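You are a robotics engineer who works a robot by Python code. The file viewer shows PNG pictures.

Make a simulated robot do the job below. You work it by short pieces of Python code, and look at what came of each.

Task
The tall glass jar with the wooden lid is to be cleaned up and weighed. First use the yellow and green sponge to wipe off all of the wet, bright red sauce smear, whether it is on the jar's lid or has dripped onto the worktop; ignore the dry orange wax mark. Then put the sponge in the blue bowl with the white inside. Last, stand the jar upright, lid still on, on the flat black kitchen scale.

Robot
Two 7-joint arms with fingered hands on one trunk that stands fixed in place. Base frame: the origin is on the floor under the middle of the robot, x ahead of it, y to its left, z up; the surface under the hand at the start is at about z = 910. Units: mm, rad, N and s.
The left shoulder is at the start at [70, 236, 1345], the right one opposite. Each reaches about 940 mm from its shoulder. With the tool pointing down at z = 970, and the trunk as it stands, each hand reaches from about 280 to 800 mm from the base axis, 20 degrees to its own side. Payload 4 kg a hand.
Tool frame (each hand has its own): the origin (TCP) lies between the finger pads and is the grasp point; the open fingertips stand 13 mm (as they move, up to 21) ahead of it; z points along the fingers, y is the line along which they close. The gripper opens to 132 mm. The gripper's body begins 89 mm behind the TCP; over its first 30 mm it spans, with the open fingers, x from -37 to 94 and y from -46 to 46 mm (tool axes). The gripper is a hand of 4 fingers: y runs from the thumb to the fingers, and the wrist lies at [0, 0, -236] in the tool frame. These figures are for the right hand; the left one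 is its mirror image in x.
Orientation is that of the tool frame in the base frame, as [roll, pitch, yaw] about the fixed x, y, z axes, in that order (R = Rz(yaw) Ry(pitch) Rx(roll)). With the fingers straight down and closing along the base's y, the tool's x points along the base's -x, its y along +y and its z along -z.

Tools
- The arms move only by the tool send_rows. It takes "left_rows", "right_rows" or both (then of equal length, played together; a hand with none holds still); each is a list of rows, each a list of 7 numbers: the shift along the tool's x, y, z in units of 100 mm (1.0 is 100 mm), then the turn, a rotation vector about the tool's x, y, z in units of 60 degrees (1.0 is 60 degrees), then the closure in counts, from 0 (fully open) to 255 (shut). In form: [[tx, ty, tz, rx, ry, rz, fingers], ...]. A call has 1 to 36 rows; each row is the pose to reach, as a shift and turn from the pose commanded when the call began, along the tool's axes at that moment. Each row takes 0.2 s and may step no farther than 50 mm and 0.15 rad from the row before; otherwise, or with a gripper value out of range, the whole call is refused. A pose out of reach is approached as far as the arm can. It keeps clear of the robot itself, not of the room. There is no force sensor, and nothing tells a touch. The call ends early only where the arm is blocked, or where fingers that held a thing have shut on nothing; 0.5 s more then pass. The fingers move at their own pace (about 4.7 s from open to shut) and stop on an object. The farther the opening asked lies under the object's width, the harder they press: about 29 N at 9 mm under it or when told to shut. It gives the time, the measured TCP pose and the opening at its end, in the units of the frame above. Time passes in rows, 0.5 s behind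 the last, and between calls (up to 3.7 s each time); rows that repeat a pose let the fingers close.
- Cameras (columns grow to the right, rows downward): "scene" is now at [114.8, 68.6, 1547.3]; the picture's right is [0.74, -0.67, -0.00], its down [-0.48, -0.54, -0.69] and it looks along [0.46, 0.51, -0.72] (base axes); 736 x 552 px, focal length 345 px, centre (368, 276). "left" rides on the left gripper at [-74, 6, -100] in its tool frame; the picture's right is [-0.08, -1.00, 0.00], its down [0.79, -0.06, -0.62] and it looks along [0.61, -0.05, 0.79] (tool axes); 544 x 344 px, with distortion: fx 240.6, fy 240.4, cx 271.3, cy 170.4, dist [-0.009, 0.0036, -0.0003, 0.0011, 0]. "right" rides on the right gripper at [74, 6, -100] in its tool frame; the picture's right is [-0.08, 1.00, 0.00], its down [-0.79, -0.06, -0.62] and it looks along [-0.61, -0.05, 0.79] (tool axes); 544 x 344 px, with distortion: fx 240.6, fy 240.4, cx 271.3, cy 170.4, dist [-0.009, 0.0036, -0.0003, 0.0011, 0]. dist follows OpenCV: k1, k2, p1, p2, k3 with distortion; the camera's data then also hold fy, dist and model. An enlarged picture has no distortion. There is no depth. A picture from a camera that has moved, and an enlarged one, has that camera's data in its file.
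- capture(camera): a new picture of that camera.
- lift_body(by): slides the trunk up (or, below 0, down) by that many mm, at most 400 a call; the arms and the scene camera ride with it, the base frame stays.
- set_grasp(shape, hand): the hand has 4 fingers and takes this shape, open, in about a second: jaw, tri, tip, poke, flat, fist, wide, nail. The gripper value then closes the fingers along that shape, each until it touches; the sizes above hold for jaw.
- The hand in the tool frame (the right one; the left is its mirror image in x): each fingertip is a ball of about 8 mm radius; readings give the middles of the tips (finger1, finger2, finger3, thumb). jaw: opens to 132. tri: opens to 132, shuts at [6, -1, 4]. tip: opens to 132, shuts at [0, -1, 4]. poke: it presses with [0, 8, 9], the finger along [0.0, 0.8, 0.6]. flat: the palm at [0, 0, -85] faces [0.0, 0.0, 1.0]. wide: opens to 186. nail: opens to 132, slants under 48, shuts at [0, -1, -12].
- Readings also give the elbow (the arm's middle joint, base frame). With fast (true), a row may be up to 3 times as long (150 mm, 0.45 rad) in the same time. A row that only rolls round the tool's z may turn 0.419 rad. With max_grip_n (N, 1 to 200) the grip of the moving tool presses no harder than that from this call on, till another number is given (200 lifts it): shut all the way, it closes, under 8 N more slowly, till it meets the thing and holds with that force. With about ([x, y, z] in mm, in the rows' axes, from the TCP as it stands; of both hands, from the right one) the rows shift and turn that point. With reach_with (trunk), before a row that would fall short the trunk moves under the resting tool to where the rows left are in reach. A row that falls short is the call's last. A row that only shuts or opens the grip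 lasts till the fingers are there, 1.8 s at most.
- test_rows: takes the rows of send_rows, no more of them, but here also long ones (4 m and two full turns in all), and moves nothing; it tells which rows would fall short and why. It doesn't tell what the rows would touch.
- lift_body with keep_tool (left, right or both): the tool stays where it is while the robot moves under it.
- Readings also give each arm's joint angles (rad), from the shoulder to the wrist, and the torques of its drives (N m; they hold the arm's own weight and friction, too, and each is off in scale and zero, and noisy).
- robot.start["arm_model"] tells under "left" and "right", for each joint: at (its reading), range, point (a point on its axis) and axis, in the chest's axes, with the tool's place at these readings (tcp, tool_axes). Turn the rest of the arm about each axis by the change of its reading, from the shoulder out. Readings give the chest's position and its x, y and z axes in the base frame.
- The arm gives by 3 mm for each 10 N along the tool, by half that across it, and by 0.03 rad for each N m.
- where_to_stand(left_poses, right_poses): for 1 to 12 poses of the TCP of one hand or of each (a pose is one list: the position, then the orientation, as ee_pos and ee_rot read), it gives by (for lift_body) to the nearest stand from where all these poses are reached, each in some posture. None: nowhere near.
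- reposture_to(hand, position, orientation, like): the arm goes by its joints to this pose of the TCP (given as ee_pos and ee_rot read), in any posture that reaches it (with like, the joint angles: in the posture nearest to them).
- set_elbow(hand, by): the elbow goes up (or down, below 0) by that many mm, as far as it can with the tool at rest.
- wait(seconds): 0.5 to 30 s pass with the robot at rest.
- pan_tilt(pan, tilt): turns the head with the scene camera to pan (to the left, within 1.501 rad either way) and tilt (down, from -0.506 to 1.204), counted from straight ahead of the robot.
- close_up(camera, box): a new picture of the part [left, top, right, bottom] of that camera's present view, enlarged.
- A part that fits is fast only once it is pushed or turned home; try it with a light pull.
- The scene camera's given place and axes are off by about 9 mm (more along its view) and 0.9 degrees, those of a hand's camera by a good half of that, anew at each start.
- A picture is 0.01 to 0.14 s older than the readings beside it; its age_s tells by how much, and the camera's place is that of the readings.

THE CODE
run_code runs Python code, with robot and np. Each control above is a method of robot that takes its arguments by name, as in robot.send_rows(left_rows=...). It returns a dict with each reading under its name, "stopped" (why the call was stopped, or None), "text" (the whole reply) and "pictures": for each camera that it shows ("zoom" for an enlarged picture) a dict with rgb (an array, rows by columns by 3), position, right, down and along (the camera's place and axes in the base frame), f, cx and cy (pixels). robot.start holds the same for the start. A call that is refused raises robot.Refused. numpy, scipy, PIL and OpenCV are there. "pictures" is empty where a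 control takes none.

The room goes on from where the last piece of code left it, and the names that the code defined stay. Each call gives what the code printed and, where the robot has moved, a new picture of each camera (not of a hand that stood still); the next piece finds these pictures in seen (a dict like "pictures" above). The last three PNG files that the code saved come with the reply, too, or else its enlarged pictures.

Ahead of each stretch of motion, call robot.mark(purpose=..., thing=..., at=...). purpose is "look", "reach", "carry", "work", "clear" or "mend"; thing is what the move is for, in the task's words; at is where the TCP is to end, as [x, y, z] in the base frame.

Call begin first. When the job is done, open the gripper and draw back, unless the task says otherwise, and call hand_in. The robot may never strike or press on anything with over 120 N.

Request:
begin()

```text
The code runs in /workdir/runs/start0.
time_s: 0.0
left_ee_pos: [429.4, 517.6, 1270.4]
left_ee_rot: [-3.141, 0.0, -3.141]
left_width: 131.9
left_shape: jaw
left_fingertips: [[-23.2, 73.8, 5.4], [0.2, 74.2, 4.9], [23.1, 73.7, 4.9], [0.6, -76.1, 3.7]]
left_joint angles: [2.286, -0.087, 1.669, 1.674, 1.461, 0.703, -1.59]
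left_joint torques: [15.11, -5.75, -5.43, -4.39, 0.15, -0.13, 0.16]
left_elbow: [335.7, 233.5, 1565.9]
right_ee_pos: [484.8, 19.3, 1335.2]
right_ee_rot: [-3.141, -0.001, -3.141]
right_width: 131.6
right_shape: jaw
right_fingertips: [[22.9, 73.4, 5.5], [-0.1, 73.8, 5.0], [-22.3, 73.9, 4.8], [-0.4, -74.7, 4.7]]
right_joint angles: [2.482, 0.024, -1.932, 1.401, -1.461, 0.944, 1.257]
right_joint torques: [13.45, 6.57, 6.43, -5.85, -0.07, 0.05, 0.05]
right_elbow: [292.3, -214.7, 1611.1]
trunk travel left (down, up): [-824.0, 116.0]
chest position: [4.1, 1.2, 1346.1]
chest axes: [[1.0, 0.0004, -0.0034], [-0.0004, 1.0, -0.0013], [0.0034, 0.0013, 1.0]]
head pan, tilt: [0.84, 0.806]
at 0 s; pictures: scene, right, left
```

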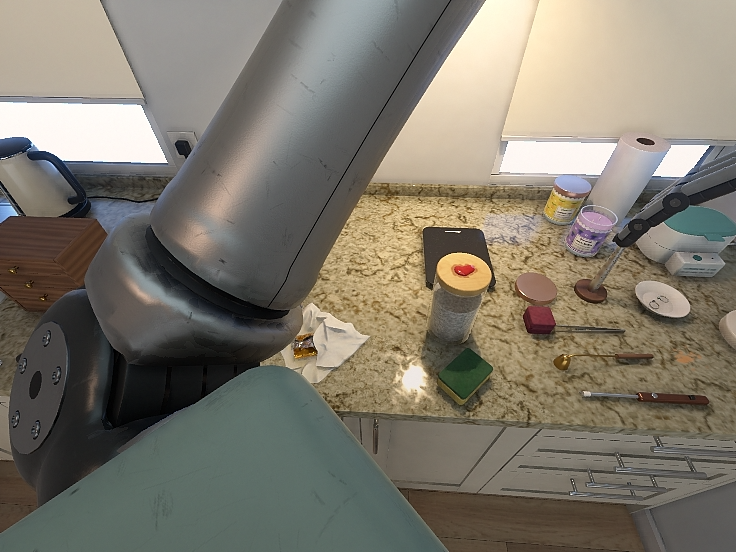

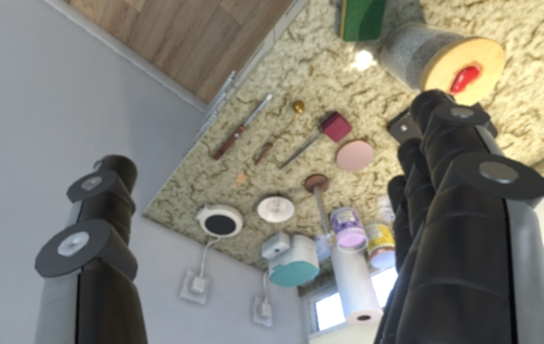

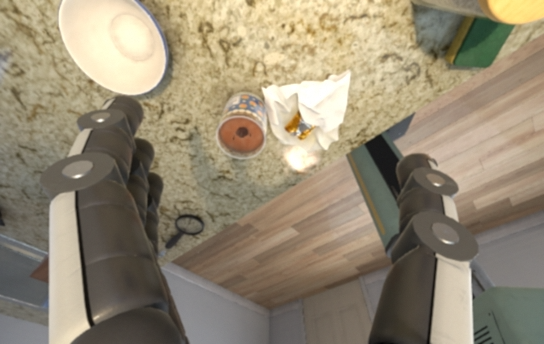

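```python
import json
s=robot.start
print(s.keys())
for k,p in s['pictures'].items():
    print(k,{a:(b if a!='rgb' else b.shape) for a,b in p.items()})
print(s['arm_model'])
from PIL import Image
z=robot.close_up(camera='scene',box=[380,200,600,420])
print(z['text'])
Image.fromarray(z['pictures']['zoom']['rgb']).save('a.png')
z2=robot.close_up(camera='right',box=[320,0,544,170])
Image.fromarray(z2['pictures']['zoom']['rgb']).save('b.png')
z3=robot.close_up(camera='left',box=[364,0,544,120])
Image.fromarray(z3['pictures']['zoom']['rgb']).save('c.png')
```

```text
dict_keys(['stopped', 'text', 'time_s', 'left_ee_pos', 'left_ee_rot', 'left_width', 'left_shape', 'left_fingertips', 'left_joint angles', 'left_joint torques', 'left_elbow', 'right_ee_pos', 'right_ee_rot', 'right_width', 'right_shape', 'right_fingertips', 'right_joint angles', 'right_joint torques', 'right_elbow', 'trunk travel left (down, up)', 'chest position', 'chest axes', 'head pan, tilt', 'pictures', 'arm_model'])
scene {'position': array([ 114.8,   68.6, 1547.3]), 'right': array([ 0.7449, -0.6671, -0.0016]), 'down': array([-0.4836, -0.5383, -0.6902]), 'along': array([ 0.4596,  0.5149, -0.7236]), 'f': 344.8, 'cx': 368.0, 'cy': 276.0, 'age_s': 0.031, 'rgb': (552, 736, 3)}
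right {'position': array([ 412. ,   27.6, 1438.3]), 'right': array([7.720e-02, 9.971e-01, 3.000e-04]), 'down': array([ 0.7847, -0.0609,  0.617 ]), 'along': array([ 0.6151, -0.0474, -0.7869]), 'f': 240.6, 'cx': 271.3, 'cy': 170.4, 'fy': 240.4, 'dist': array([-0.009 ,  0.0036, -0.0003,  0.0011,  0.    ]), 'model': 'radial', 'age_s': 0.033, 'rgb': (344, 544, 3)}
left {'position': array([ 502.7,  524.5, 1372.5]), 'right': array([ 0.0774, -0.997 , -0.0013]), 'down': array([-0.7848, -0.0618,  0.6167]), 'along': array([-0.6149, -0.0467, -0.7873]), 'f': 240.6, 'cx': 271.3, 'cy': 170.4, 'fy': 240.4, 'dist': array([-0.009 ,  0.0036, -0.0003,  0.0011,  0.    ]), 'model': 'radial', 'age_s': 0.038, 'rgb': (344, 544, 3)}
{'left': {'at': [2.28621, -0.08779, 1.66819, 1.67395, 1.46084, 0.70284, -1.58999], 'range': [[-1.15192, 2.96706], [-0.40143, 2.56563], [-2.56563, 2.56563], [0.03491, 2.51327], [-1.46608, 1.46608], [-2.00713, 2.00713], [-3.00197, 3.00197]], 'point': [[65.5, 160.5, 0.7], [65.5, 233.7, 0.8], [143.6, 224.5, 69.2], [330.0, 234.1, 228.2], [368.3, 513.4, 225.7], [419.4, 514.5, 166.1], [419.7, 514.6, 111.1]], 'axis': [[0.0, -1.0, -0.0013], [-0.6585, -0.001, 0.7526], [-0.7497, 0.0886, -0.6558], [-0.6489, 0.0959, 0.7548], [-0.7591, -0.014, -0.6509], [-0.0197, 0.9998, 0.0015], [-0.0058, -0.0016, 1.0]], 'slides': [False, False, False, False, False, False, False], 'tcp': [420.8, 514.8, -70.3], 'tool_axes': [[-1.0, -0.0004, -0.0058], [-0.0005, 1.0, 0.0016], [0.0058, 0.0016, -1.0]]}, 'right': {'at': [2.48116, 0.02443, -1.93173, 1.40115, -1.46084, 0.94457, 1.25594], 'range': [[-1.15192, 2.96706], [-0.40143, 2.56563], [-2.56563, 2.56563], [0.03491, 2.51327], [-1.46608, 1.46608], [-2.00713, 2.00713], [-3.00197, 3.00197]], 'point': [[65.5, -164.0, 0.3], [65.5, -237.3, 0.2], [129.1, -239.9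, 82.7], [286.8, -216.8, 269.0], [414.1, 34.6, 277.7], [474.8, 15.1, 232.0], [475.2, 15.2, 177.0]], 'axis': [[0.0, -1.0, -0.0013], [0.7918, 0.0008, -0.6108], [0.6106, -0.0255, 0.7915], [-0.7355, 0.3523, 0.5787], [0.5523, -0.183, 0.8133], [0.3093, 0.951, 0.004], [0.0062, 0.0022, -1.0]], 'slides': [False, False, False, False, False, False, False], 'tcp': [476.3, 15.6, -4.3], 'tool_axes': [[-1.0, -0.0004, -0.0062], [-0.0004, 1.0, 0.0022], [0.0062, 0.0022, -1.0]]}}
2.51 times; it has an f, cx and cy of its own
at 0 s; pictures: a.png, b.png, c.png
```

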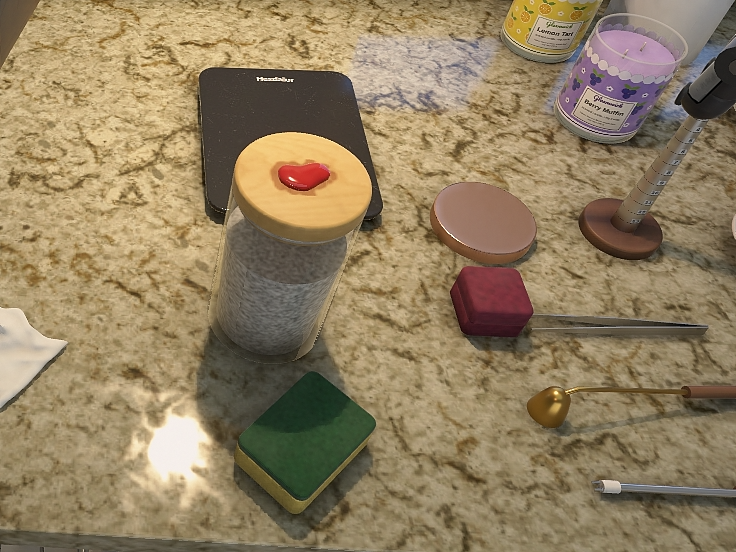

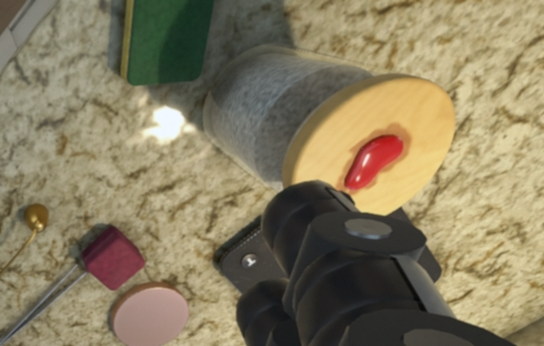

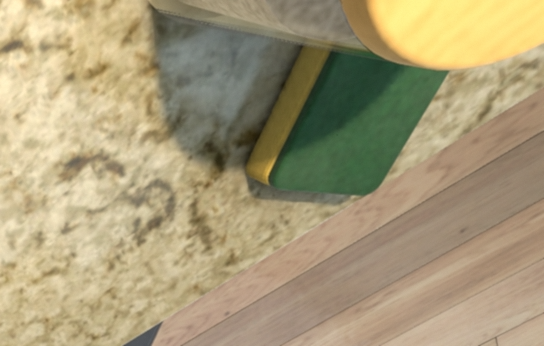

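```python
import cv2
from scipy.spatial.transform import Rotation as Rot
def ray(p,u,v):
    if 'dist' in p and p.get('dist') is not None and np.any(p['dist']):
        K=np.array([[p['f'],0,p['cx']],[0,p.get('fy',p['f']),p['cy']],[0,0,1]])
        x,y=cv2.undistortPoints(np.array([[[u,v]]],float),K,np.array(p['dist'],float))[0,0]
    else:
        x=(u-p['cx'])/p['f'];y=(v-p['cy'])/p.get('fy',p['f'])
    d=np.array(p['along'])+x*np.array(p['right'])+y*np.array(p['down'])
    return np.array(p['position'],float),d/np.linalg.norm(d)
def onz(p,u,v,z):
    o,d=ray(p,u,v);return o+d*(z-o[2])/d[2]
def proj(p,P):
    q=np.atleast_2d(P)-np.array(p['position'])
    c=np.stack([q@p['right'],q@p['down'],q@p['along']],1)
    if 'dist' in p and p.get('dist') is not None and np.any(p['dist']):
        K=np.array([[p['f'],0,p['cx']],[0,p.get('fy',p['f']),p['cy']],[0,0,1]])
        return cv2.projectPoints(c,np.zeros(3),np.zeros(3),K,np.array(p['dist'],float))[0][:,0]
    return np.stack([p['cx']+p['f']*c[:,0]/c[:,2],p['cy']+p.get('fy',p['f'])*c[:,1]/c[:,2]],1)
def tri(*rs):
    A=np.zeros((3,3));b=np.zeros(3)
    for o,d in rs:
        M=np.eye(3)-np.outer(d,d);A+=M;b+=M@o
    X=np.linalg.solve(A,b)
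    return X,[round(float(np.linalg.norm(np.cross(X-o,d))),1) for o,d in rs]
def cu(cam,box,name=None):
    p=robot.close_up(camera=cam,box=box)['pictures']['zoom']
    if name: Image.fromarray(p['rgb']).save(name)
    return p
np.set_printoptions(precision=1,suppress=True)
S0=s['pictures']['scene'];R0=s['pictures']['right'];L0=s['pictures']['left']
A1=cu('scene',[400,240,540,345],'a.png')
A2=cu('scene',[415,335,515,410],'b.png')
A3=cu('left',[20,0,210,120],'c.png')
for p in (A1,A2,A3): print({a:(b if a!='rgb' else b.shape) for a,b in p.items()})
```

```text
{'position': array([ 114.8,   68.6, 1547.3]), 'right': array([ 0.7, -0.7, -0. ]), 'down': array([-0.5, -0.5, -0.7]), 'along': array([ 0.5,  0.5, -0.7]), 'f': 1812.7, 'cx': -168.2, 'cy': 189.3, 'age_s': 0.031, 'rgb': (552, 736, 3)}
{'position': array([ 114.8,   68.6, 1547.3]), 'right': array([ 0.7, -0.7, -0. ]), 'down': array([-0.5, -0.5, -0.7]), 'along': array([ 0.5,  0.5, -0.7]), 'f': 2537.7, 'cx': -345.9, 'cy': -434.2, 'age_s': 0.031, 'rgb': (552, 736, 3)}
{'position': array([ 502.7,  524.5, 1372.5]), 'right': array([ 0.1, -1. , -0. ]), 'down': array([-0.8, -0.1,  0.6]), 'along': array([-0.6, -0. , -0.8]), 'f': 680.8, 'cx': 717.6, 'cy': 487.0, 'age_s': 0.038, 'rgb': (346, 544, 3)}
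at 0 s; pictures: a.png, b.png, c.png
```

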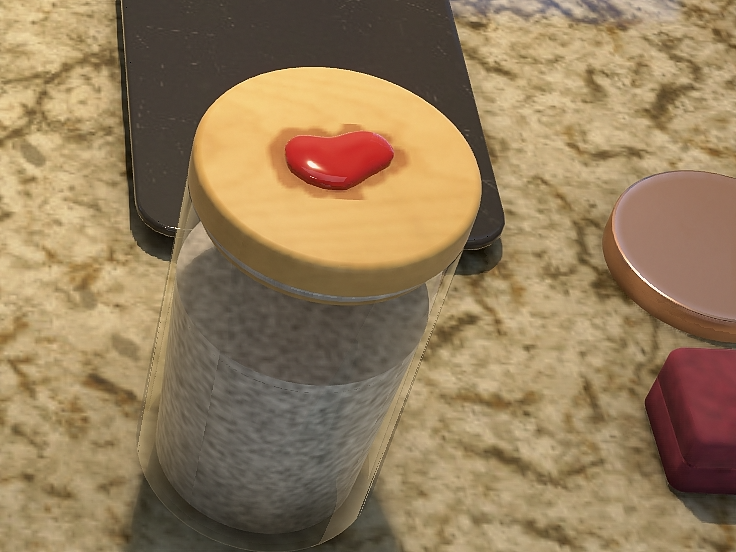

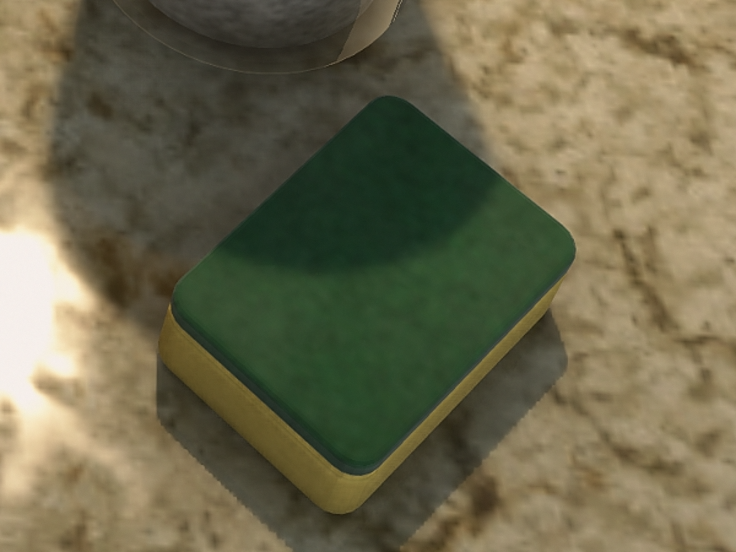

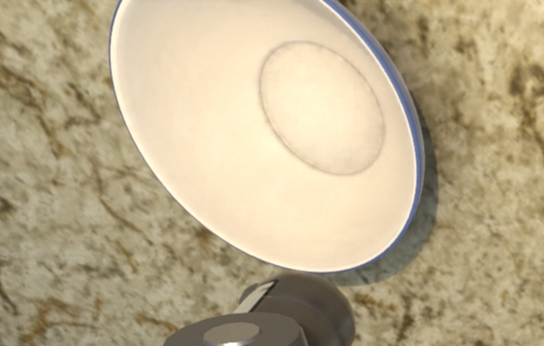

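```python
B1=cu('right',[410,20,530,110],'a.png')
B2=cu('right',[325,0,430,70],'b.png')
B3=cu('left',[430,0,544,80],'c.png')
for p in (B1,B2,B3): print({a:(b if a!='rgb' else b.shape) for a,b in p.items()})
```

```text
{'position': array([ 412. ,   27.6, 1438.3]), 'right': array([0.1, 1. , 0. ]), 'down': array([ 0.8, -0.1,  0.6]), 'along': array([ 0.6, -0. , -0.8]), 'f': 919.0, 'cx': -488.3, 'cy': 576.5, 'age_s': 0.033, 'rgb': (346, 544, 3)}
{'position': array([ 412. ,   27.6, 1438.3]), 'right': array([0.1, 1. , 0. ]), 'down': array([ 0.8, -0.1,  0.6]), 'along': array([ 0.6, -0. , -0.8]), 'f': 1180.2, 'cx': -249.7, 'cy': 839.0, 'age_s': 0.033, 'rgb': (346, 544, 3)}
{'position': array([ 502.7,  524.5, 1372.5]), 'right': array([ 0.1, -1. , -0. ]), 'down': array([-0.8, -0.1,  0.6]), 'along': array([-0.6, -0. , -0.8]), 'f': 1033.8, 'cx': -650.3, 'cy': 735.0, 'age_s': 0.038, 'rgb': (346, 544, 3)}
at 0 s; pictures: a.png, b.png, c.png
```

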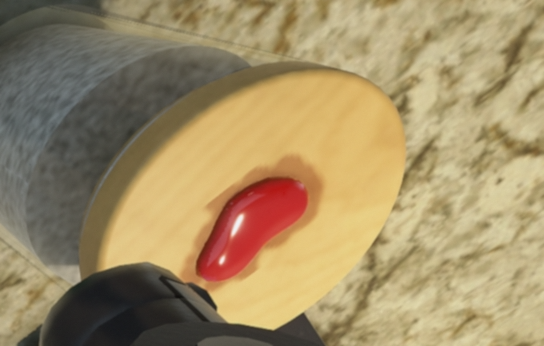

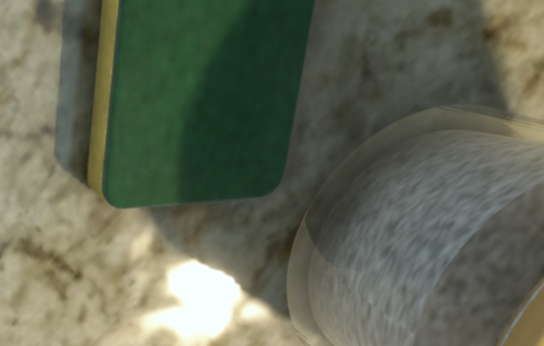

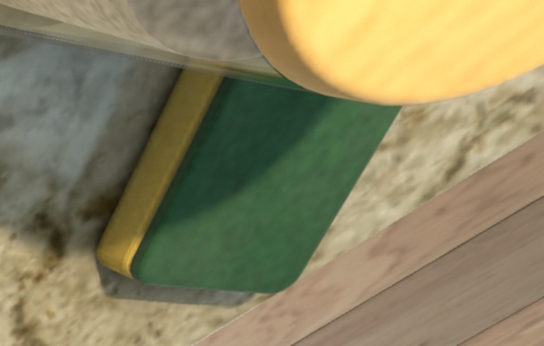

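```python
print('sauce',tri(ray(A1,338,160),ray(B1,252,226)))
# sponge corners (virtual sharp corners)
sc={'far':(388,88),'right':(583,243),'near':(358,480),'left':(165,298)}
print('far',tri(ray(A2,*sc['far']),ray(B2,281,195)))
print('right',tri(ray(A2,*sc['right']),ray(B2,103,210)))
print('left',tri(ray(A2,*sc['left']),ray(B3,124,283)))
print('near',tri(ray(A2,*sc['near']),ray(B3,291,295)))
for z in (935,940,945):
    print(z,[onz(A2,*v,z) for v in sc.values()])
print('sponge bottom',onz(A2,340,518,910),onz(A2,155,355,910), onz(B3,92,265,910),onz(B2,85,190,910))
Z1=z['pictures']['zoom'] if isinstance(z,dict) else None
# jar base
print('jar base near',onz(A2,280,73,910), onz(B2,288,285,910))
# other features
print('ring dish', tri(ray(S0,662,299),ray(R0,275,209)))
print('wax', tri(ray(S0,686,358),ray(R0,240,179)))
print('pink lid', tri(ray(S0,537,286),ray(R0,355,155)))
print('wrapper', tri(ray(S0,304,346),ray(L0,299,126)))
print('tissue corner', tri(ray(S0,369,337),ray(L0,349,71)))
for n,uv in dict(a=(423,227),b=(483,229),c=(497,290),d=(426,290)).items(): print(n,onz(S0,*uv,925))
for uv in [(340,412),(500,420),(730,436),(370,197),(540,199)]: print('edge',onz(S0,*uv,910))
print('bowl bottom',onz(A3,322,107,915))
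```

```text
sauce (array([ 533.8,  278.6, 1106.6]), [1.5, 1.5])
far (array([506.6, 212.7, 958.1]), [0.5, 0.5])
right (array([507.3, 150.7, 955.8]), [0.7, 0.7])
left (array([418.2, 215.7, 948.2]), [1.8, 1.8])
near (array([417.6, 151.8, 949.9]), [0.7, 0.7])
935 [array([521.7, 217.9, 935. ]), array([521.4, 154.3, 935. ]), array([424.5, 154.2, 935. ]), array([426.6, 218. , 935. ])]
940 [array([518.3, 216.7, 940. ]), array([518.1, 153.6, 940. ]), array([422. , 153.5, 940. ]), array([424. , 216.8, 940. ])]
945 [array([515. , 215.5, 945. ]), array([514.8, 152.9, 945. ]), array([419.5, 152.8, 945. ]), array([421.5, 215.6, 945. ])]
sponge bottom [425.7 154.6 910. ] [424.6 215.1 910. ] [415.  206.6 910. ] [508.4 153.7 910. ]
jar base near [519.  248.1 910. ] [550.4 241.3 910. ]
ring dish (array([944.3,  -2. , 945.3]), [0.5, 0.5])
wax (array([836.9, -92. , 925. ]), [0.8, 0.8])
pink lid (array([756.6, 204.6, 957.5]), [0.5, 0.5])
wrapper (array([274.9, 449.9, 926.3]), [0.6, 0.6])
tissue corner (array([390.2, 376.5, 925.7]), [1.4, 1.4])
a [758.4 550.9 925. ]
b [879.2 429.9 925. ]
c [709.3 270.  925. ]
d [582.6 383.8 925. ]
edge [248.2 296.9 910. ]
edge [456.5  90.4 910. ]
edge [ 734.8 -196.7  910. ]
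edge [762.5 783.5 910. ]
edge [1164.4  406.5  910. ]
bowl bottom [413. 754. 915.]
at 0 s; pictures: none, as the robot has not moved
```

```python
def tiles(cam,box,nx,ny):
    l,t,r,b=box;out=[]
    w=(r-l)/nx;h=(b-t)/ny
    for i in range(nx):
        for j in range(ny):
            out.append(cu(cam,[int(l+i*w),int(t+j*h),int(np.ceil(l+(i+1)*w)),int(np.ceil(t+(j+1)*h))]))
    return out
def ortho(ps,zz,x0,x1,y0,y1,res=1.0):
    # image: up = +x, left = +y
    xs=np.arange(x1,x0,-res);ys=np.arange(y1,y0,-res)
    X,Y=np.meshgrid(xs,ys,indexing='ij')
    P=np.stack([X,Y,np.full_like(X,zz)],-1).astype(np.float64)
    out=np.zeros(X.shape+(3,),np.uint8)
    for p in ps:
        q=P-np.array(p['position'])
        a=q@np.array(p['along']);a=np.where(a<1,1e-3,a)
        x=(q@np.array(p['right']))/a;y=(q@np.array(p['down']))/a
        if p.get('dist') is not None:
            k1,k2,p1,p2,k3=p['dist'];r2=np.minimum(x*x+y*y,10)
            x,y=x*(1+k1*r2+k2*r2*r2)+2*p1*x*y+p2*(r2+2*x*x),y*(1+k1*r2+k2*r2*r2)+p1*(r2+2*y*y)+2*p2*x*y
        u=np.clip(p['cx']+p['f']*x-0.5,-1e4,1e4).astype(np.float32);v=np.clip(p['cy']+p.get('fy',p['f'])*y-0.5,-1e4,1e4).astype(np.float32)
        H,W=p['rgb'].shape[:2]
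        m=(u>=0)&(u<=W-1)&(v>=0)&(v<=H-1)
        im=cv2.remap(np.ascontiguousarray(p['rgb']),u,v,cv2.INTER_LINEAR)
        out[m]=im[m]
    return out
import time
t=time.time()
TS0=tiles('scene',[260,170,736,450],4,3)
TR0=tiles('right',[130,0,544,260],3,3)
TL0=tiles('left',[0,0,544,280],4,3)
print(time.time()-t)
for n,T in zip('abc',(TS0,TR0,TL0)):
    Image.fromarray(ortho(T,910,0,1100,-250,950,1.0)).save(n+'.png')
```

```text
9.693056344985962
at 0 s; pictures: a.png, b.png, c.png
```

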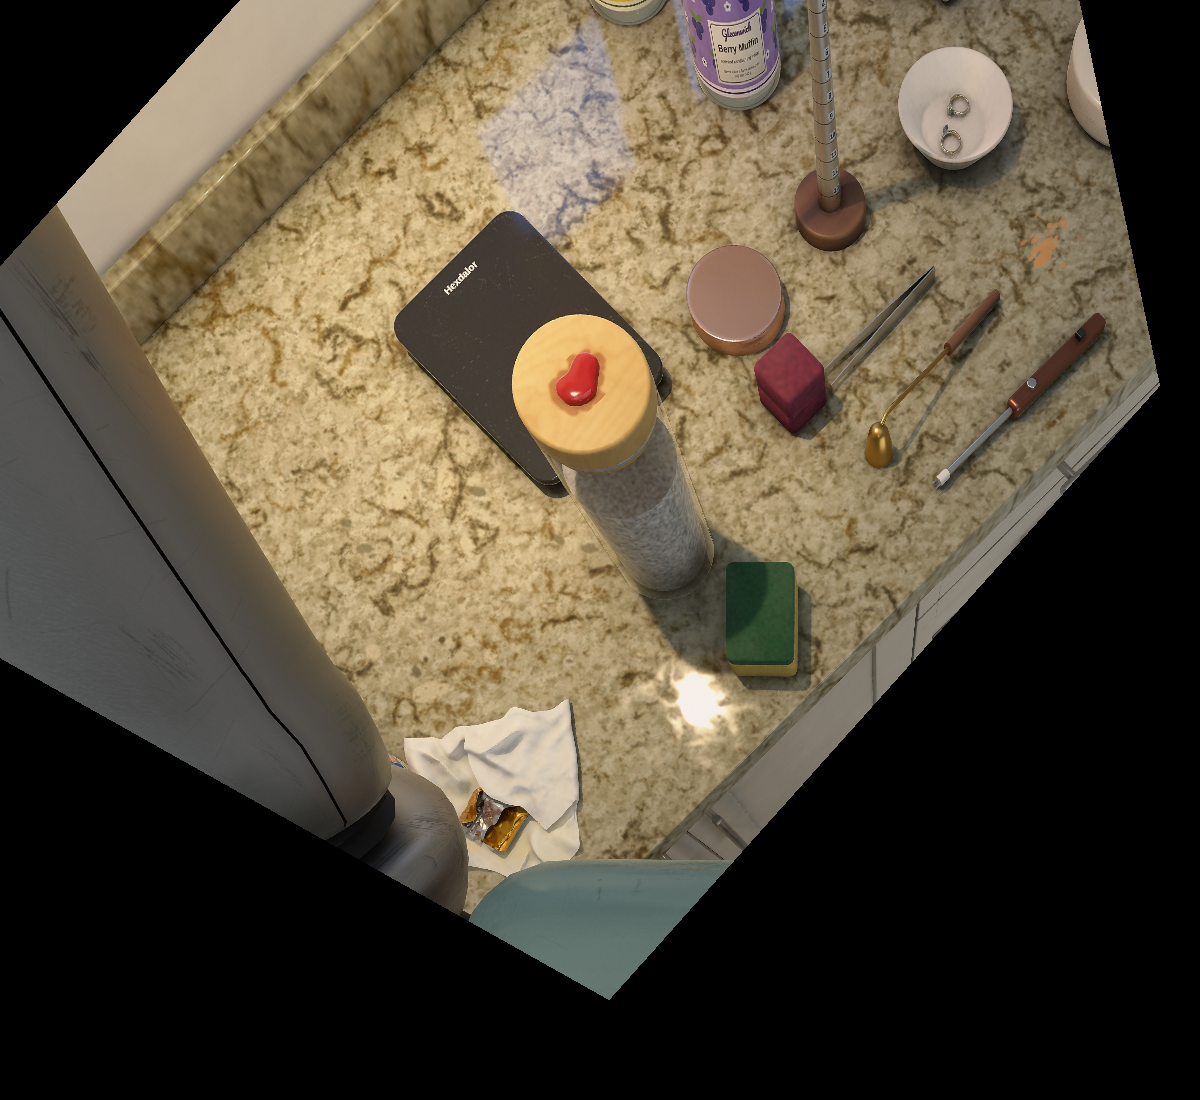

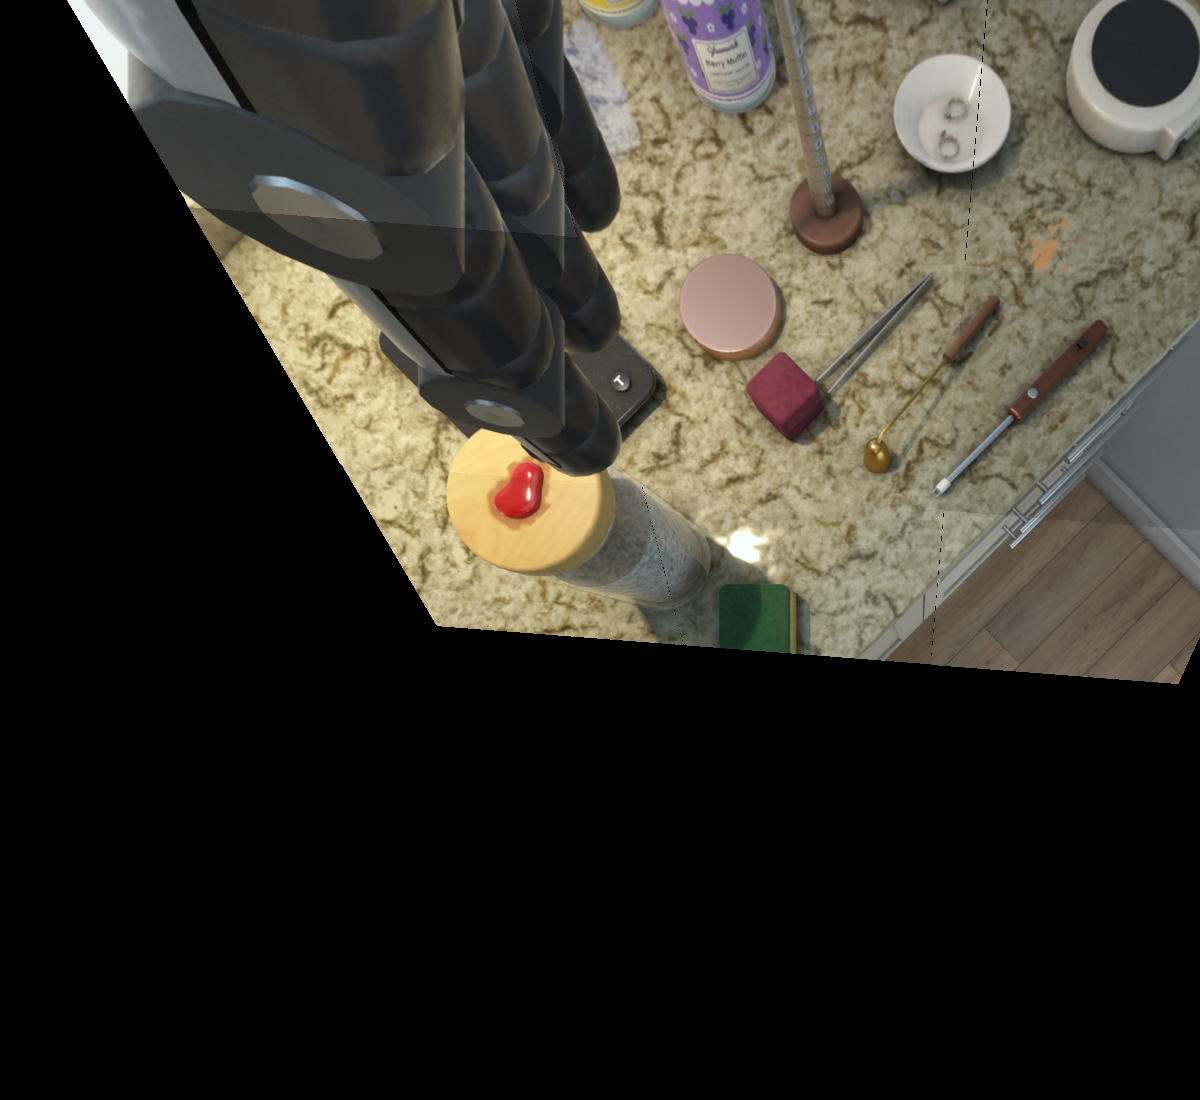

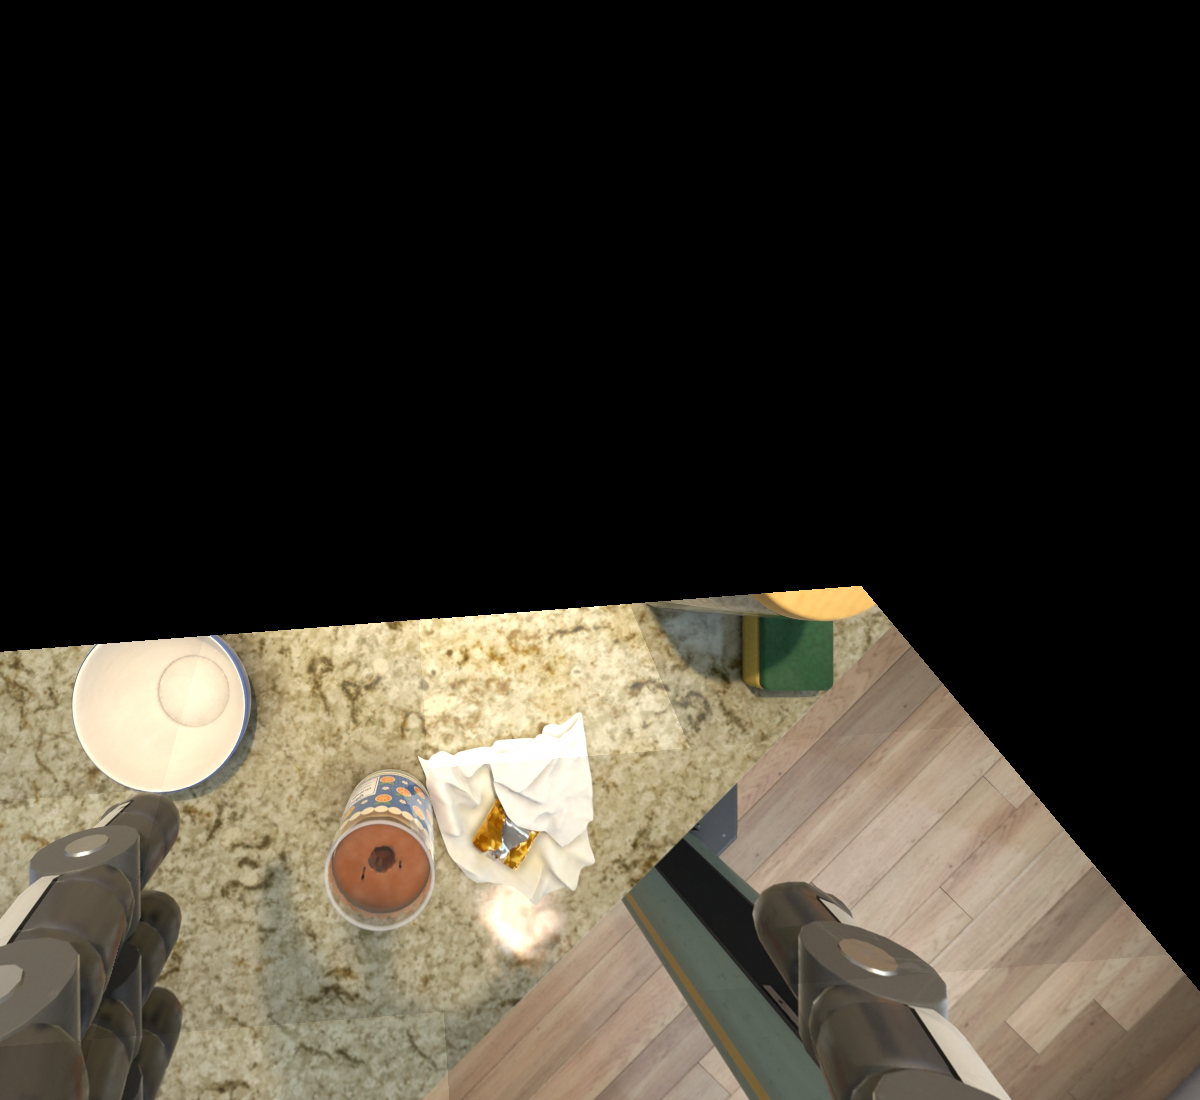

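```python
from scipy.optimize import least_squares
views={'S0':('scene',TS0),'R0':('right',TR0),'L0':('left',TL0)}
cal={c:np.zeros(6) for c in ('scene','left','right')}
ZT=912.
def fix(p,cam,c=None):
    c=cal[cam] if c is None else c
    M=np.stack([p['right'],p['down'],p['along']],1).astype(float)
    q=dict(p);q['position']=np.array(p['position'])+M@c[:3]
    M2=M@Rot.from_rotvec(np.radians(c[3:])).as_matrix()
    q['right'],q['down'],q['along']=M2.T
    return q
EXT=(0,1100,-250,950)
def prep(name):
    cam,T=views[name]
    im=ortho([fix(p,cam) for p in T],ZT,*EXT,1.0)
    g=cv2.cvtColor(im,cv2.COLOR_RGB2GRAY).astype(np.float32)
    valid=cv2.morphologyEx((g>0).astype(np.uint8),cv2.MORPH_CLOSE,np.ones((3,3)))
    g=np.where(g==0,cv2.dilate(g,np.ones((3,3))),g)
    g=np.log(g+10);g=cv2.GaussianBlur(g,(0,0),1.2)-cv2.GaussianBlur(g,(0,0),6)
    return g,valid
def camdir(name,P):
    cam,T=views[name];p=fix(T[0],cam)
    M=np.stack([p['right'],p['down'],p['along']],1)
    d=np.linalg.solve(M,(P-p['position']).T).T
    return d/np.linalg.norm(d,axis=1,keepdims=True)
matches={}
def match(a,b,h=18,sr=26,thr=0.72):
    ga,va=prep(a);gb,vb=prep(b);out=[]
    for i in range(h+sr,ga.shape[0]-h-sr,18):
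        for j in range(h+sr,ga.shape[1]-h-sr,18):
            if not va[i-h:i+h+1,j-h:j+h+1].all() or not vb[i-h:i+h+1,j-h:j+h+1].all(): continue
            t=ga[i-h:i+h+1,j-h:j+h+1]
            if t.std()<0.03 or t.std()>0.16: continue
            r=cv2.matchTemplate(gb[i-h-sr:i+h+sr+1,j-h-sr:j+h+sr+1],t,cv2.TM_CCOEFF_NORMED)
            _,mx,_,(u,v)=cv2.minMaxLoc(r)
            if mx<thr or u in(0,2*sr) or v in (0,2*sr): continue
            r2=r.copy();r2[max(0,v-5):v+6,max(0,u-5):u+6]=-1
            if r2.max()>mx-0.25: continue
            du=0.5*(r[v,u-1]-r[v,u+1])/(r[v,u-1]-2*mx+r[v,u+1]);dv=0.5*(r[v-1,u]-r[v+1,u])/(r[v-1,u]-2*mx+r[v+1,u])
            out.append([EXT[1]-i,EXT[3]-j,ZT,EXT[1]-(i+v-sr+dv),EXT[3]-(j+u-sr+du),ZT])
    out=np.array(out)
    if len(out)>3:
        matches[(a,b)]=(camdir(a,out[:,:3]),camdir(b,out[:,3:]))
        print(a,b,len(out),np.median(out[:,3:5]-out[:,:2],0))
    else: print(a,b,'none')
def hit(name,d,c,zt):
    cam,T=views[name];p=fix(T[0],cam,c[cam])
    M=np.stack([p['right'],p['down'],p['along']],1);D=d@M.T
    return p['position']+D*((zt-p['position'][2])/D[:,2])[:,None]
def solve():
    global cal,ZT
    def un(x): return {'scene':x[:6],'left':x[6:12],'right':x[12:18]},x[18]
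    sig=np.r_[4,4,8,.52,.52,.52,[2.5,2.5,4,.3,.3,.3]*2]
    def res(x):
        c,zt=un(x);r=[x[:18]/sig,[(zt-910)/6]]
        for (a,b),(da,db) in matches.items():
            e=(hit(a,da,c,zt)-hit(b,db,c,zt))[:,:2].ravel()
            e=np.sign(e)*np.sqrt(np.log1p(e*e))
            r.append(e/max(1,np.sqrt(len(da)/20))/0.7)
        return np.concatenate(r)
    x=least_squares(res,np.r_[cal['scene'],cal['left'],cal['right'],ZT]).x
    cal,ZT=un(x)
    with np.printoptions(precision=2): print(cal,ZT)
    for (a,b),(da,db) in matches.items(): print(a,b,len(da),np.median(np.linalg.norm(hit(a,da,cal,ZT)-hit(b,db,cal,ZT),axis=1)).round(2))
match('S0','R0');match('S0','L0');solve()
match('S0','R0');match('S0','L0');solve()
```

```text
S0 R0 545 [-3.8  2.2]
S0 L0 105 [-8.7 -6.5]
{'scene': array([ 0.7 , -0.32, -8.3 , -0.45, -0.47, -0.26]), 'left': array([-0.72,  0.4 , -2.21, -0.24, -0.22,  0.28]), 'right': array([-0.21, -1.59,  5.01,  0.16, -0.14, -0.3 ])} 915.2954560079745
S0 R0 545 0.21
S0 L0 105 0.17
S0 R0 530 [ 0. -0.]
S0 L0 120 [-0. -0.]
{'scene': array([ 0.53, -0.45, -8.42, -0.47, -0.47, -0.26]), 'left': array([-0.67,  0.35, -2.12, -0.26, -0.23,  0.27]), 'right': array([-0.22, -1.56,  4.96,  0.18, -0.14, -0.31])} 915.2025096738815
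S0 R0 530 0.16
S0 L0 120 0.13
at 0 s; pictures: none, as the robot has not moved
```

```python
fs=lambda p:fix(p,'scene');fl=lambda p:fix(p,'left');fr=lambda p:fix(p,'right')
def circ(P):
    P=np.array(P);A=np.c_[2*P[:,:2],np.ones(len(P))];x=np.linalg.lstsq(A,(P[:,:2]**2).sum(1),rcond=None)[0]
    r=np.sqrt(x[2]+x[0]**2+x[1]**2);return x[:2],round(r,1),np.abs(np.linalg.norm(P[:,:2]-x[:2],axis=1)-r).max().round(1)
def measure():
    print('sauce',tri(ray(fs(A1),338,160),ray(fr(B1),252,226)))
    print('far',tri(ray(fs(A2),*sc['far']),ray(fr(B2),281,195)))
    print('right',tri(ray(fs(A2),*sc['right']),ray(fr(B2),103,210)))
    print('left',tri(ray(fs(A2),*sc['left']),ray(fl(B3),124,283)))
    print('near',tri(ray(fs(A2),*sc['near']),ray(fl(B3),291,295)))
    for zz in (1090,1095,1100,1105):
        print(zz,circ([onz(fs(A1),*uv,zz) for uv in [(195,135),(230,88),(310,67),(400,86),(455,125),(481,185),(440,248),(355,268),(270,245),(210,195)]]),
          circ([onz(fr(B1),*uv,zz) for uv in [(315,68),(380,90),(405,150),(375,243),(320,300),(275,329),(100,255),(135,178),(220,98)]]),
          circ([onz(fl(B3),*uv,zz) for uv in [(281,3),(300,58),(350,94),(410,104),(480,92),(540,70)]]))
    print('base',circ([onz(fs(A2),*uv,ZT) for uv in [(115,3),(170,50),(270,73),(340,62),(392,25)]]+[onz(fr(B2),*uv,ZT) for uv in [(300,340),(287,285),(305,215),(360,145),(435,107)]]))
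measure()
SC=cu('scene',[410,215,520,300],'a.png')
Image.fromarray(ortho([fs(p) for p in TS0],ZT,400,900,100,600,.5)).save('b.png')
```

```text
sauce (array([ 535.6,  280.7, 1096.8]), [0.4, 0.4])
far (array([507.5, 212.8, 945.5]), [0.3, 0.3])
right (array([508. , 149.3, 944.8]), [0.5, 0.5])
left (array([413.6, 212.9, 944.1]), [1.1, 1.1])
near (array([412.9, 148.3, 946.5]), [1.0, 1.0])
1090 (array([540.3, 283.4]), np.float64(49.7), np.float64(0.4)) (array([537.7, 284.1]), np.float64(50.1), np.float64(0.7)) (array([539.3, 277.8]), np.float64(52.5), np.float64(0.4))
1095 (array([535.7, 281. ]), np.float64(49.2), np.float64(0.4)) (array([535.9, 280.4]), np.float64(49.4), np.float64(0.7)) (array([538.6, 282.2]), np.float64(51.6), np.float64(0.4))
1100 (array([531. , 278.7]), np.float64(48.6), np.float64(0.4)) (array([534.1, 276.6]), np.float64(48.7), np.float64(0.7)) (array([538. , 286.5]), np.float64(50.7), np.float64(0.4))
1105 (array([526.4, 276.3]), np.float64(48.1), np.float64(0.4)) (array([532.3, 272.9]), np.float64(47.9), np.float64(0.7)) (array([537.4, 290.9]), np.float64(49.8), np.float64(0.4))
base (array([537.8, 281.9]), np.float64(49.4), np.float64(0.9))
at 0 s; pictures: a.png, b.png
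```

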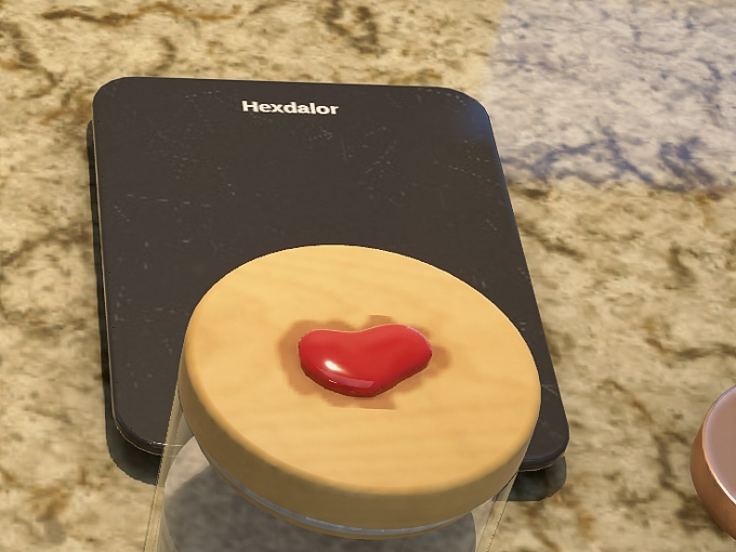

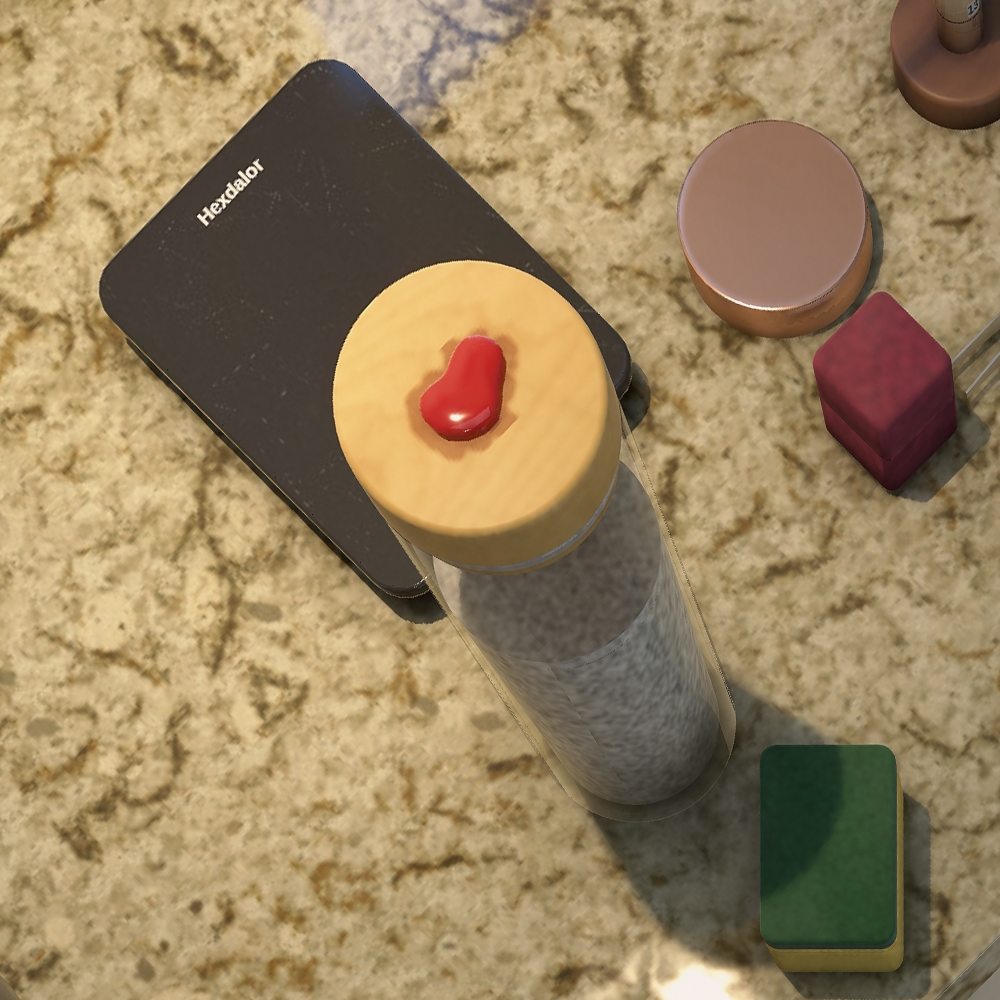

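```python
from scipy.spatial.transform import Slerp
AM=s['arm_model']
def chestT(st): return np.array(st['chest position']),np.array(st['chest axes']).T
def fk(h,q,st=s):
    m=AM[h];R=np.eye(3);t=np.zeros(3);pts=[]
    for i in range(7):
        p=np.array(m['point'][i]);a=np.array(m['axis'][i]);a=a/np.linalg.norm(a)
        pts.append(R@p+t)
        Ri=Rot.from_rotvec(a*(q[i]-m['at'][i])).as_matrix()
        t=t+R@(p-Ri@p);R=R@Ri
    c,C=chestT(st)
    return C@(R@np.array(m['tcp'])+t)+c,C@R@np.array(m['tool_axes']).T,[C@p+c for p in pts]
def ik(h,P,Rm,q0,st=s):
    rg=np.array(AM[h]['range']);q0=np.clip(q0,rg[:,0]+1e-3,rg[:,1]-1e-3)
    def f(q):
        p,R,_=fk(h,q,st);return np.r_[p-P,300*Rot.from_matrix(R@Rm.T).as_rotvec(),2*(q-q0)]
    r=least_squares(f,q0,bounds=(rg[:,0],rg[:,1]));return r.x,np.linalg.norm(r.fun[:6])
def Rdown(yaw=0): return Rot.from_euler('z',yaw,degrees=True).as_matrix()@np.diag([-1.,1,-1])
def Rside(h,az,dip=0):
    a=np.radians(az);d=np.radians(dip)
    zz=np.array([np.cos(a)*np.cos(d),np.sin(a)*np.cos(d),-np.sin(d)]);up=np.array([np.cos(a)*np.sin(d),np.sin(a)*np.sin(d),np.cos(d)])
    x=up if h=='right' else -up
    return np.stack([x,np.cross(zz,x),zz],1)
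def pose(P,R): return [float(v) for v in P]+[float(v) for v in Rot.from_matrix(R).as_euler('xyz')]
for h in ('left','right'): print(fk(h,s[h+'_joint angles'])[0])
import warnings;warnings.simplefilter('ignore')
for az in (45,60,75): print('R jar',az,robot.where_to_stand(right_poses=[pose([537,281,990],Rside('right',az,1))])['text'])
print('R scale',robot.where_to_stand(right_poses=[pose([730,410,1010],Rside('right',44,1))])['text'])
print('L sponge',robot.where_to_stand(left_poses=[pose([455,181,940],Rdown()),pose([537,281,1120],Rdown()),pose([420,750,960],Rdown())])['text'])
for az in (-20,0,20): print('L jar',az,robot.where_to_stand(left_poses=[pose([537,281,1000],Rside('left',az,1)),pose([730,410,1020],Rside('left',az,1))])['text'])
H=cu('scene',[590,130,736,260],'a.png')
```

```text
[ 424.4  516.  1273.3]
[ 480.5   16.9 1340.4]
R jar 45 by: -100.0
R jar 60 by: -100.0
R jar 75 by: -100.0
R scale by: None
L sponge by: -100.0
L jar -20 by: -100.0
L jar 0 by: 0.0
L jar 20 by: 0.0
at 0 s; pictures: scene, a.png
```

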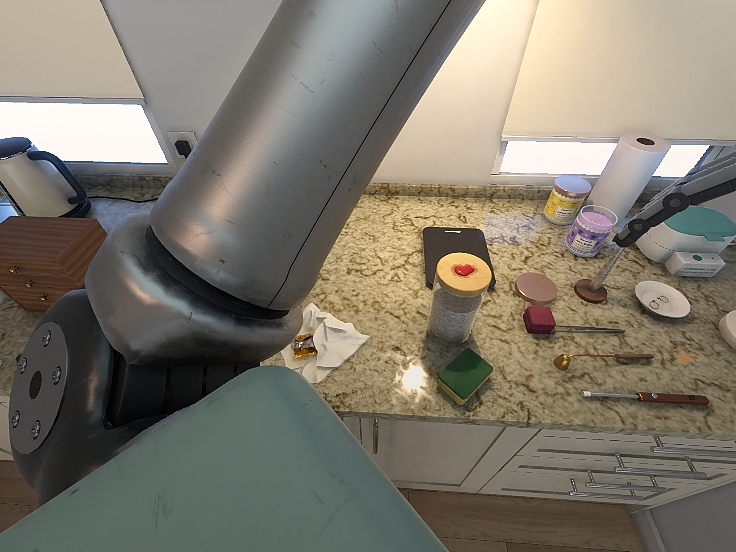

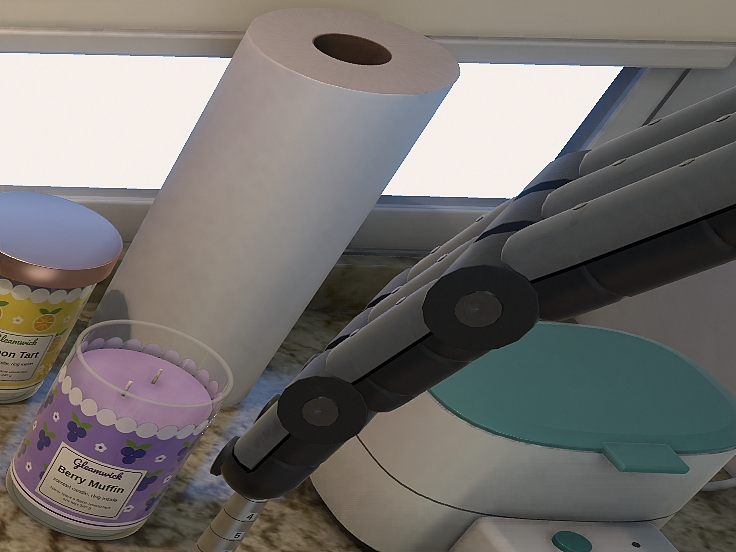

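```python
def onplane(p,u,v,P0,n):
    o,d=ray(p,u,v);return o+d*((np.array(P0)-o)@n)/(d@n)
Pr=np.array(s['right_ee_pos'])
for n,uv,dx in [('tip',(252,466),23),('dip',(319,412),32),('pip',(479,310),33)]:
    print(n,Rdown().T@(onplane(fs(H),*uv,Pr-[dx,0,0],np.array([1,0,0]))-Pr))
for n,uv,dx in [('tip',(432,110),23),('dip',(462,112),32),('pip',(498,172),33),('t tip',(115,172),0),('t dip',(92,184),9),('t pip',(73,243),10)]:
    print(n,Rdown().T@(onplane(fr(R0),*uv,Pr-[dx,0,0],np.array([1,0,0]))-Pr))
cmd={h:(np.array(s[h+'_ee_pos'],float),Rot.from_euler('xyz',s[h+'_ee_rot']).as_matrix()) for h in ('left','right')}
grip={'left':0,'right':0}
def torows(h,path):
    P0,Rc=cmd[h]
    return [[*map(float,Rc.T@(P-P0)/100),*map(float,Rot.from_matrix(Rc.T@R).as_rotvec()/np.radians(60)),float(g)] for P,R,g in path]
def bez(ctrl,R0_,R1_,n,g0,g1,ease=0.5,rspan=(0,1)):
    from math import comb
    ctrl=np.array(ctrl,float);k=len(ctrl)-1
    tt=np.linspace(0,1,400);C=sum(comb(k,i)*((1-tt)**(k-i)*tt**i)[:,None]*ctrl[i] for i in range(k+1))
    L=np.r_[0,np.cumsum(np.linalg.norm(np.diff(C,axis=0),axis=1))]+tt*1e-6
    sl=Slerp([0,1],Rot.from_matrix([R0_,R1_]));out=[]
    for i in range(1,n+1):
        u=i/n;w=(1-ease)*u+ease*(3*u*u-2*u**3)
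        P=np.array([np.interp(w*L[-1],L,C[:,a]) for a in range(3)])
        out.append((P,sl(np.clip((w-rspan[0])/(rspan[1]-rspan[0]),0,1)).as_matrix(),g0+(g1-g0)*u))
    return out
pl=bez([cmd['left'][0],[420,200,1250],[445,181,1050]],cmd['left'][1],Rdown(),20,0,60)
for az in (50,60):
    pr=bez([cmd['right'][0],[480,-60,1250],[450,10,1080]],cmd['right'][1],Rside('right',az,10),20,0,0)
    print(robot.test_rows(left_rows=torows('left',pl),right_rows=torows('right',pr))['text'])
for dz in (0,-60,-100):
  st=dict(s);st['chest position']=np.array(s['chest position'])+[0,0,dz]
  for az,dip in ((50,0),(50,10),(60,10),(50,20)):
    q,e=ik('right',np.array([537,281,985]),Rside('right',az,dip),np.array([1,0,-1,1,0,0,0.]),st)
    with np.printoptions(precision=2): print(dz,az,dip,q,round(e,1),fk('right',q,st)[2][3])
  for P in ([455,181,940],[537,281,1120],[420,750,960]):
    q,e=ik('left',np.array(P),Rdown(),np.array(s['left_joint angles']),st)
    with np.printoptions(precision=2): print(dz,P,q,round(e,1),fk('left',q,st)[2][3])
```

```text
tip [23.  73.7  1.1]
dip [ 32.   68.5 -22.3]
pip [ 33.   56.7 -54.6]
tip [23.  73.2 -0.4]
dip [ 32.   69.3 -21.7]
pip [ 33.   57.1 -54.7]
t tip [  0.  -79.5  -0.8]
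t dip [  9.  -74.6 -20.9]
t pip [ 10.  -61.2 -52.1]
left hand would fall short: row 10, 11, 12, 13, 14, 15, 16, 17, 18, 19, 20 (row 10: the arm would meet the robot's body; short by 18.0 mm and 0.0 rad; another posture of the arm reaches the last pose; with reach_with the robot looks for a place from which the rows are in reach)
left fingertips at the last pose, as now bent (base frame): [[466.0, 254.0, 1046.0], [443.0, 254.0, 1046.0], [420.0, 254.0, 1046.0], [443.0, 104.0, 1046.0]]
right fingertips at the last pose, as now bent (base frame): [[512.0, -32.0, 1104.0], [509.0, -35.0, 1081.0], [507.0, -38.0, 1059.0], [394.0, 60.0, 1081.0]]
left hand would fall short: row 10, 11, 12, 13, 14, 15, 16, 17, 18, 19, 20 (row 10: the arm would meet the robot's body; short by 18.0 mm and 0.0 rad; another posture of the arm reaches the last pose; with reach_with the robot looks for a place from which the rows are in reach)
left fingertips at the last pose, as now bent (base frame): [[466.0, 254.0, 1046.0], [443.0, 254.0, 1046.0], [420.0, 254.0, 1046.0], [443.0, 104.0, 1046.0]]
right fingertips at the last pose, as now bent (base frame): [[518.0, -21.0, 1104.0], [516.0, -24.0, 1081.0], [514.0, -28.0, 1059.0], [386.0, 50.0, 1081.0]]
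0 50 0 [ 0.03 -0.29 -0.55  1.36 -0.29 -0.04  1.34] 0.0 [ 105.13 -119.58 1019.55]
0 50 10 [ 0.01 -0.32 -0.56  1.47 -0.24 -0.33  1.32] 0.0 [  98.83 -109.48 1022.7 ]
0 60 10 [ 0.13 -0.25 -0.52  1.42 -0.48 -0.32  1.48] 0.0 [ 140.13 -134.78 1020.16]
0 50 20 [-0.   -0.4  -0.54  1.53 -0.18 -0.6   1.24] 0.0 [  95.55  -85.51 1032.85]
0 [455, 181, 940] [ 1.99 -0.4   2.57  1.91  0.86  0.14 -1.34] 68.1 [ 378.24  115.05 1455.84]
0 [537, 281, 1120] [ 2.34 -0.4   2.47  1.82  0.89  0.55 -1.29] 0.0 [ 321.64  117.32 1556.78]
0 [420, 750, 960] [ 1.72  0.76  2.21  0.81  1.05  0.57 -1.69] 0.1 [ 305.35  491.45 1361.99]
-60 50 0 [ 0.03 -0.28 -0.61  1.53 -0.24 -0.2   1.4 ] 0.0 [ 104.94 -121.71  958.78]
-60 50 10 [ 0.01 -0.35 -0.59  1.61 -0.22 -0.48  1.35] 0.0 [  99.23 -101.88  965.82]
-60 60 10 [ 0.14 -0.27 -0.52  1.57 -0.5  -0.47  1.55] 0.0 [ 143.51 -129.01  962.76]
-60 50 20 [ 0.03 -0.4  -0.6   1.65 -0.13 -0.75  1.29] 0.0 [106.35 -84.01 974.65]
-60 [455, 181, 940] [ 2.16 -0.4   2.57  1.99  0.89  0.25 -1.37] 70.8 [ 355.89  115.04 1445.38]
-60 [537, 281, 1120] [ 2.44 -0.4   2.44  1.79  0.97  0.67 -1.24] 0.0 [ 299.14  118.04 1521.48]
-60 [420, 750, 960] [ 1.87  0.72  2.09  0.88  1.12  0.62 -1.68] 0.1 [ 307.55  483.63 1342.52]
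-100 50 0 [ 0.04 -0.29 -0.63  1.63 -0.22 -0.3   1.42] 0.0 [ 108.72 -118.98  920.18]
-100 50 10 [ 0.02 -0.38 -0.59  1.69 -0.21 -0.59  1.34] 0.0 [100.86 -90.77 930.85]
-100 60 10 [ 0.16 -0.3  -0.51  1.64 -0.52 -0.57  1.59] 0.1 [ 147.68 -119.07  927.21]
-100 50 20 [ 0.08 -0.4  -0.64  1.72 -0.1  -0.84  1.34] 0.0 [120.18 -83.11 937.04]
-100 [455, 181, 940] [ 2.27 -0.4   2.57  2.02  0.9   0.33 -1.37] 71.5 [ 336.81  115.03 1435.69]
-100 [537, 281, 1120] [ 2.49 -0.4   2.39  1.74  1.06  0.75 -1.18] 0.0 [ 287.66  118.91 1492.58]
-100 [420, 750, 960] [ 1.96  0.7   2.04  0.91  1.15  0.67 -1.68] 0.1 [ 303.86  480.09 1327.89]
at 0 s; pictures: scene
```

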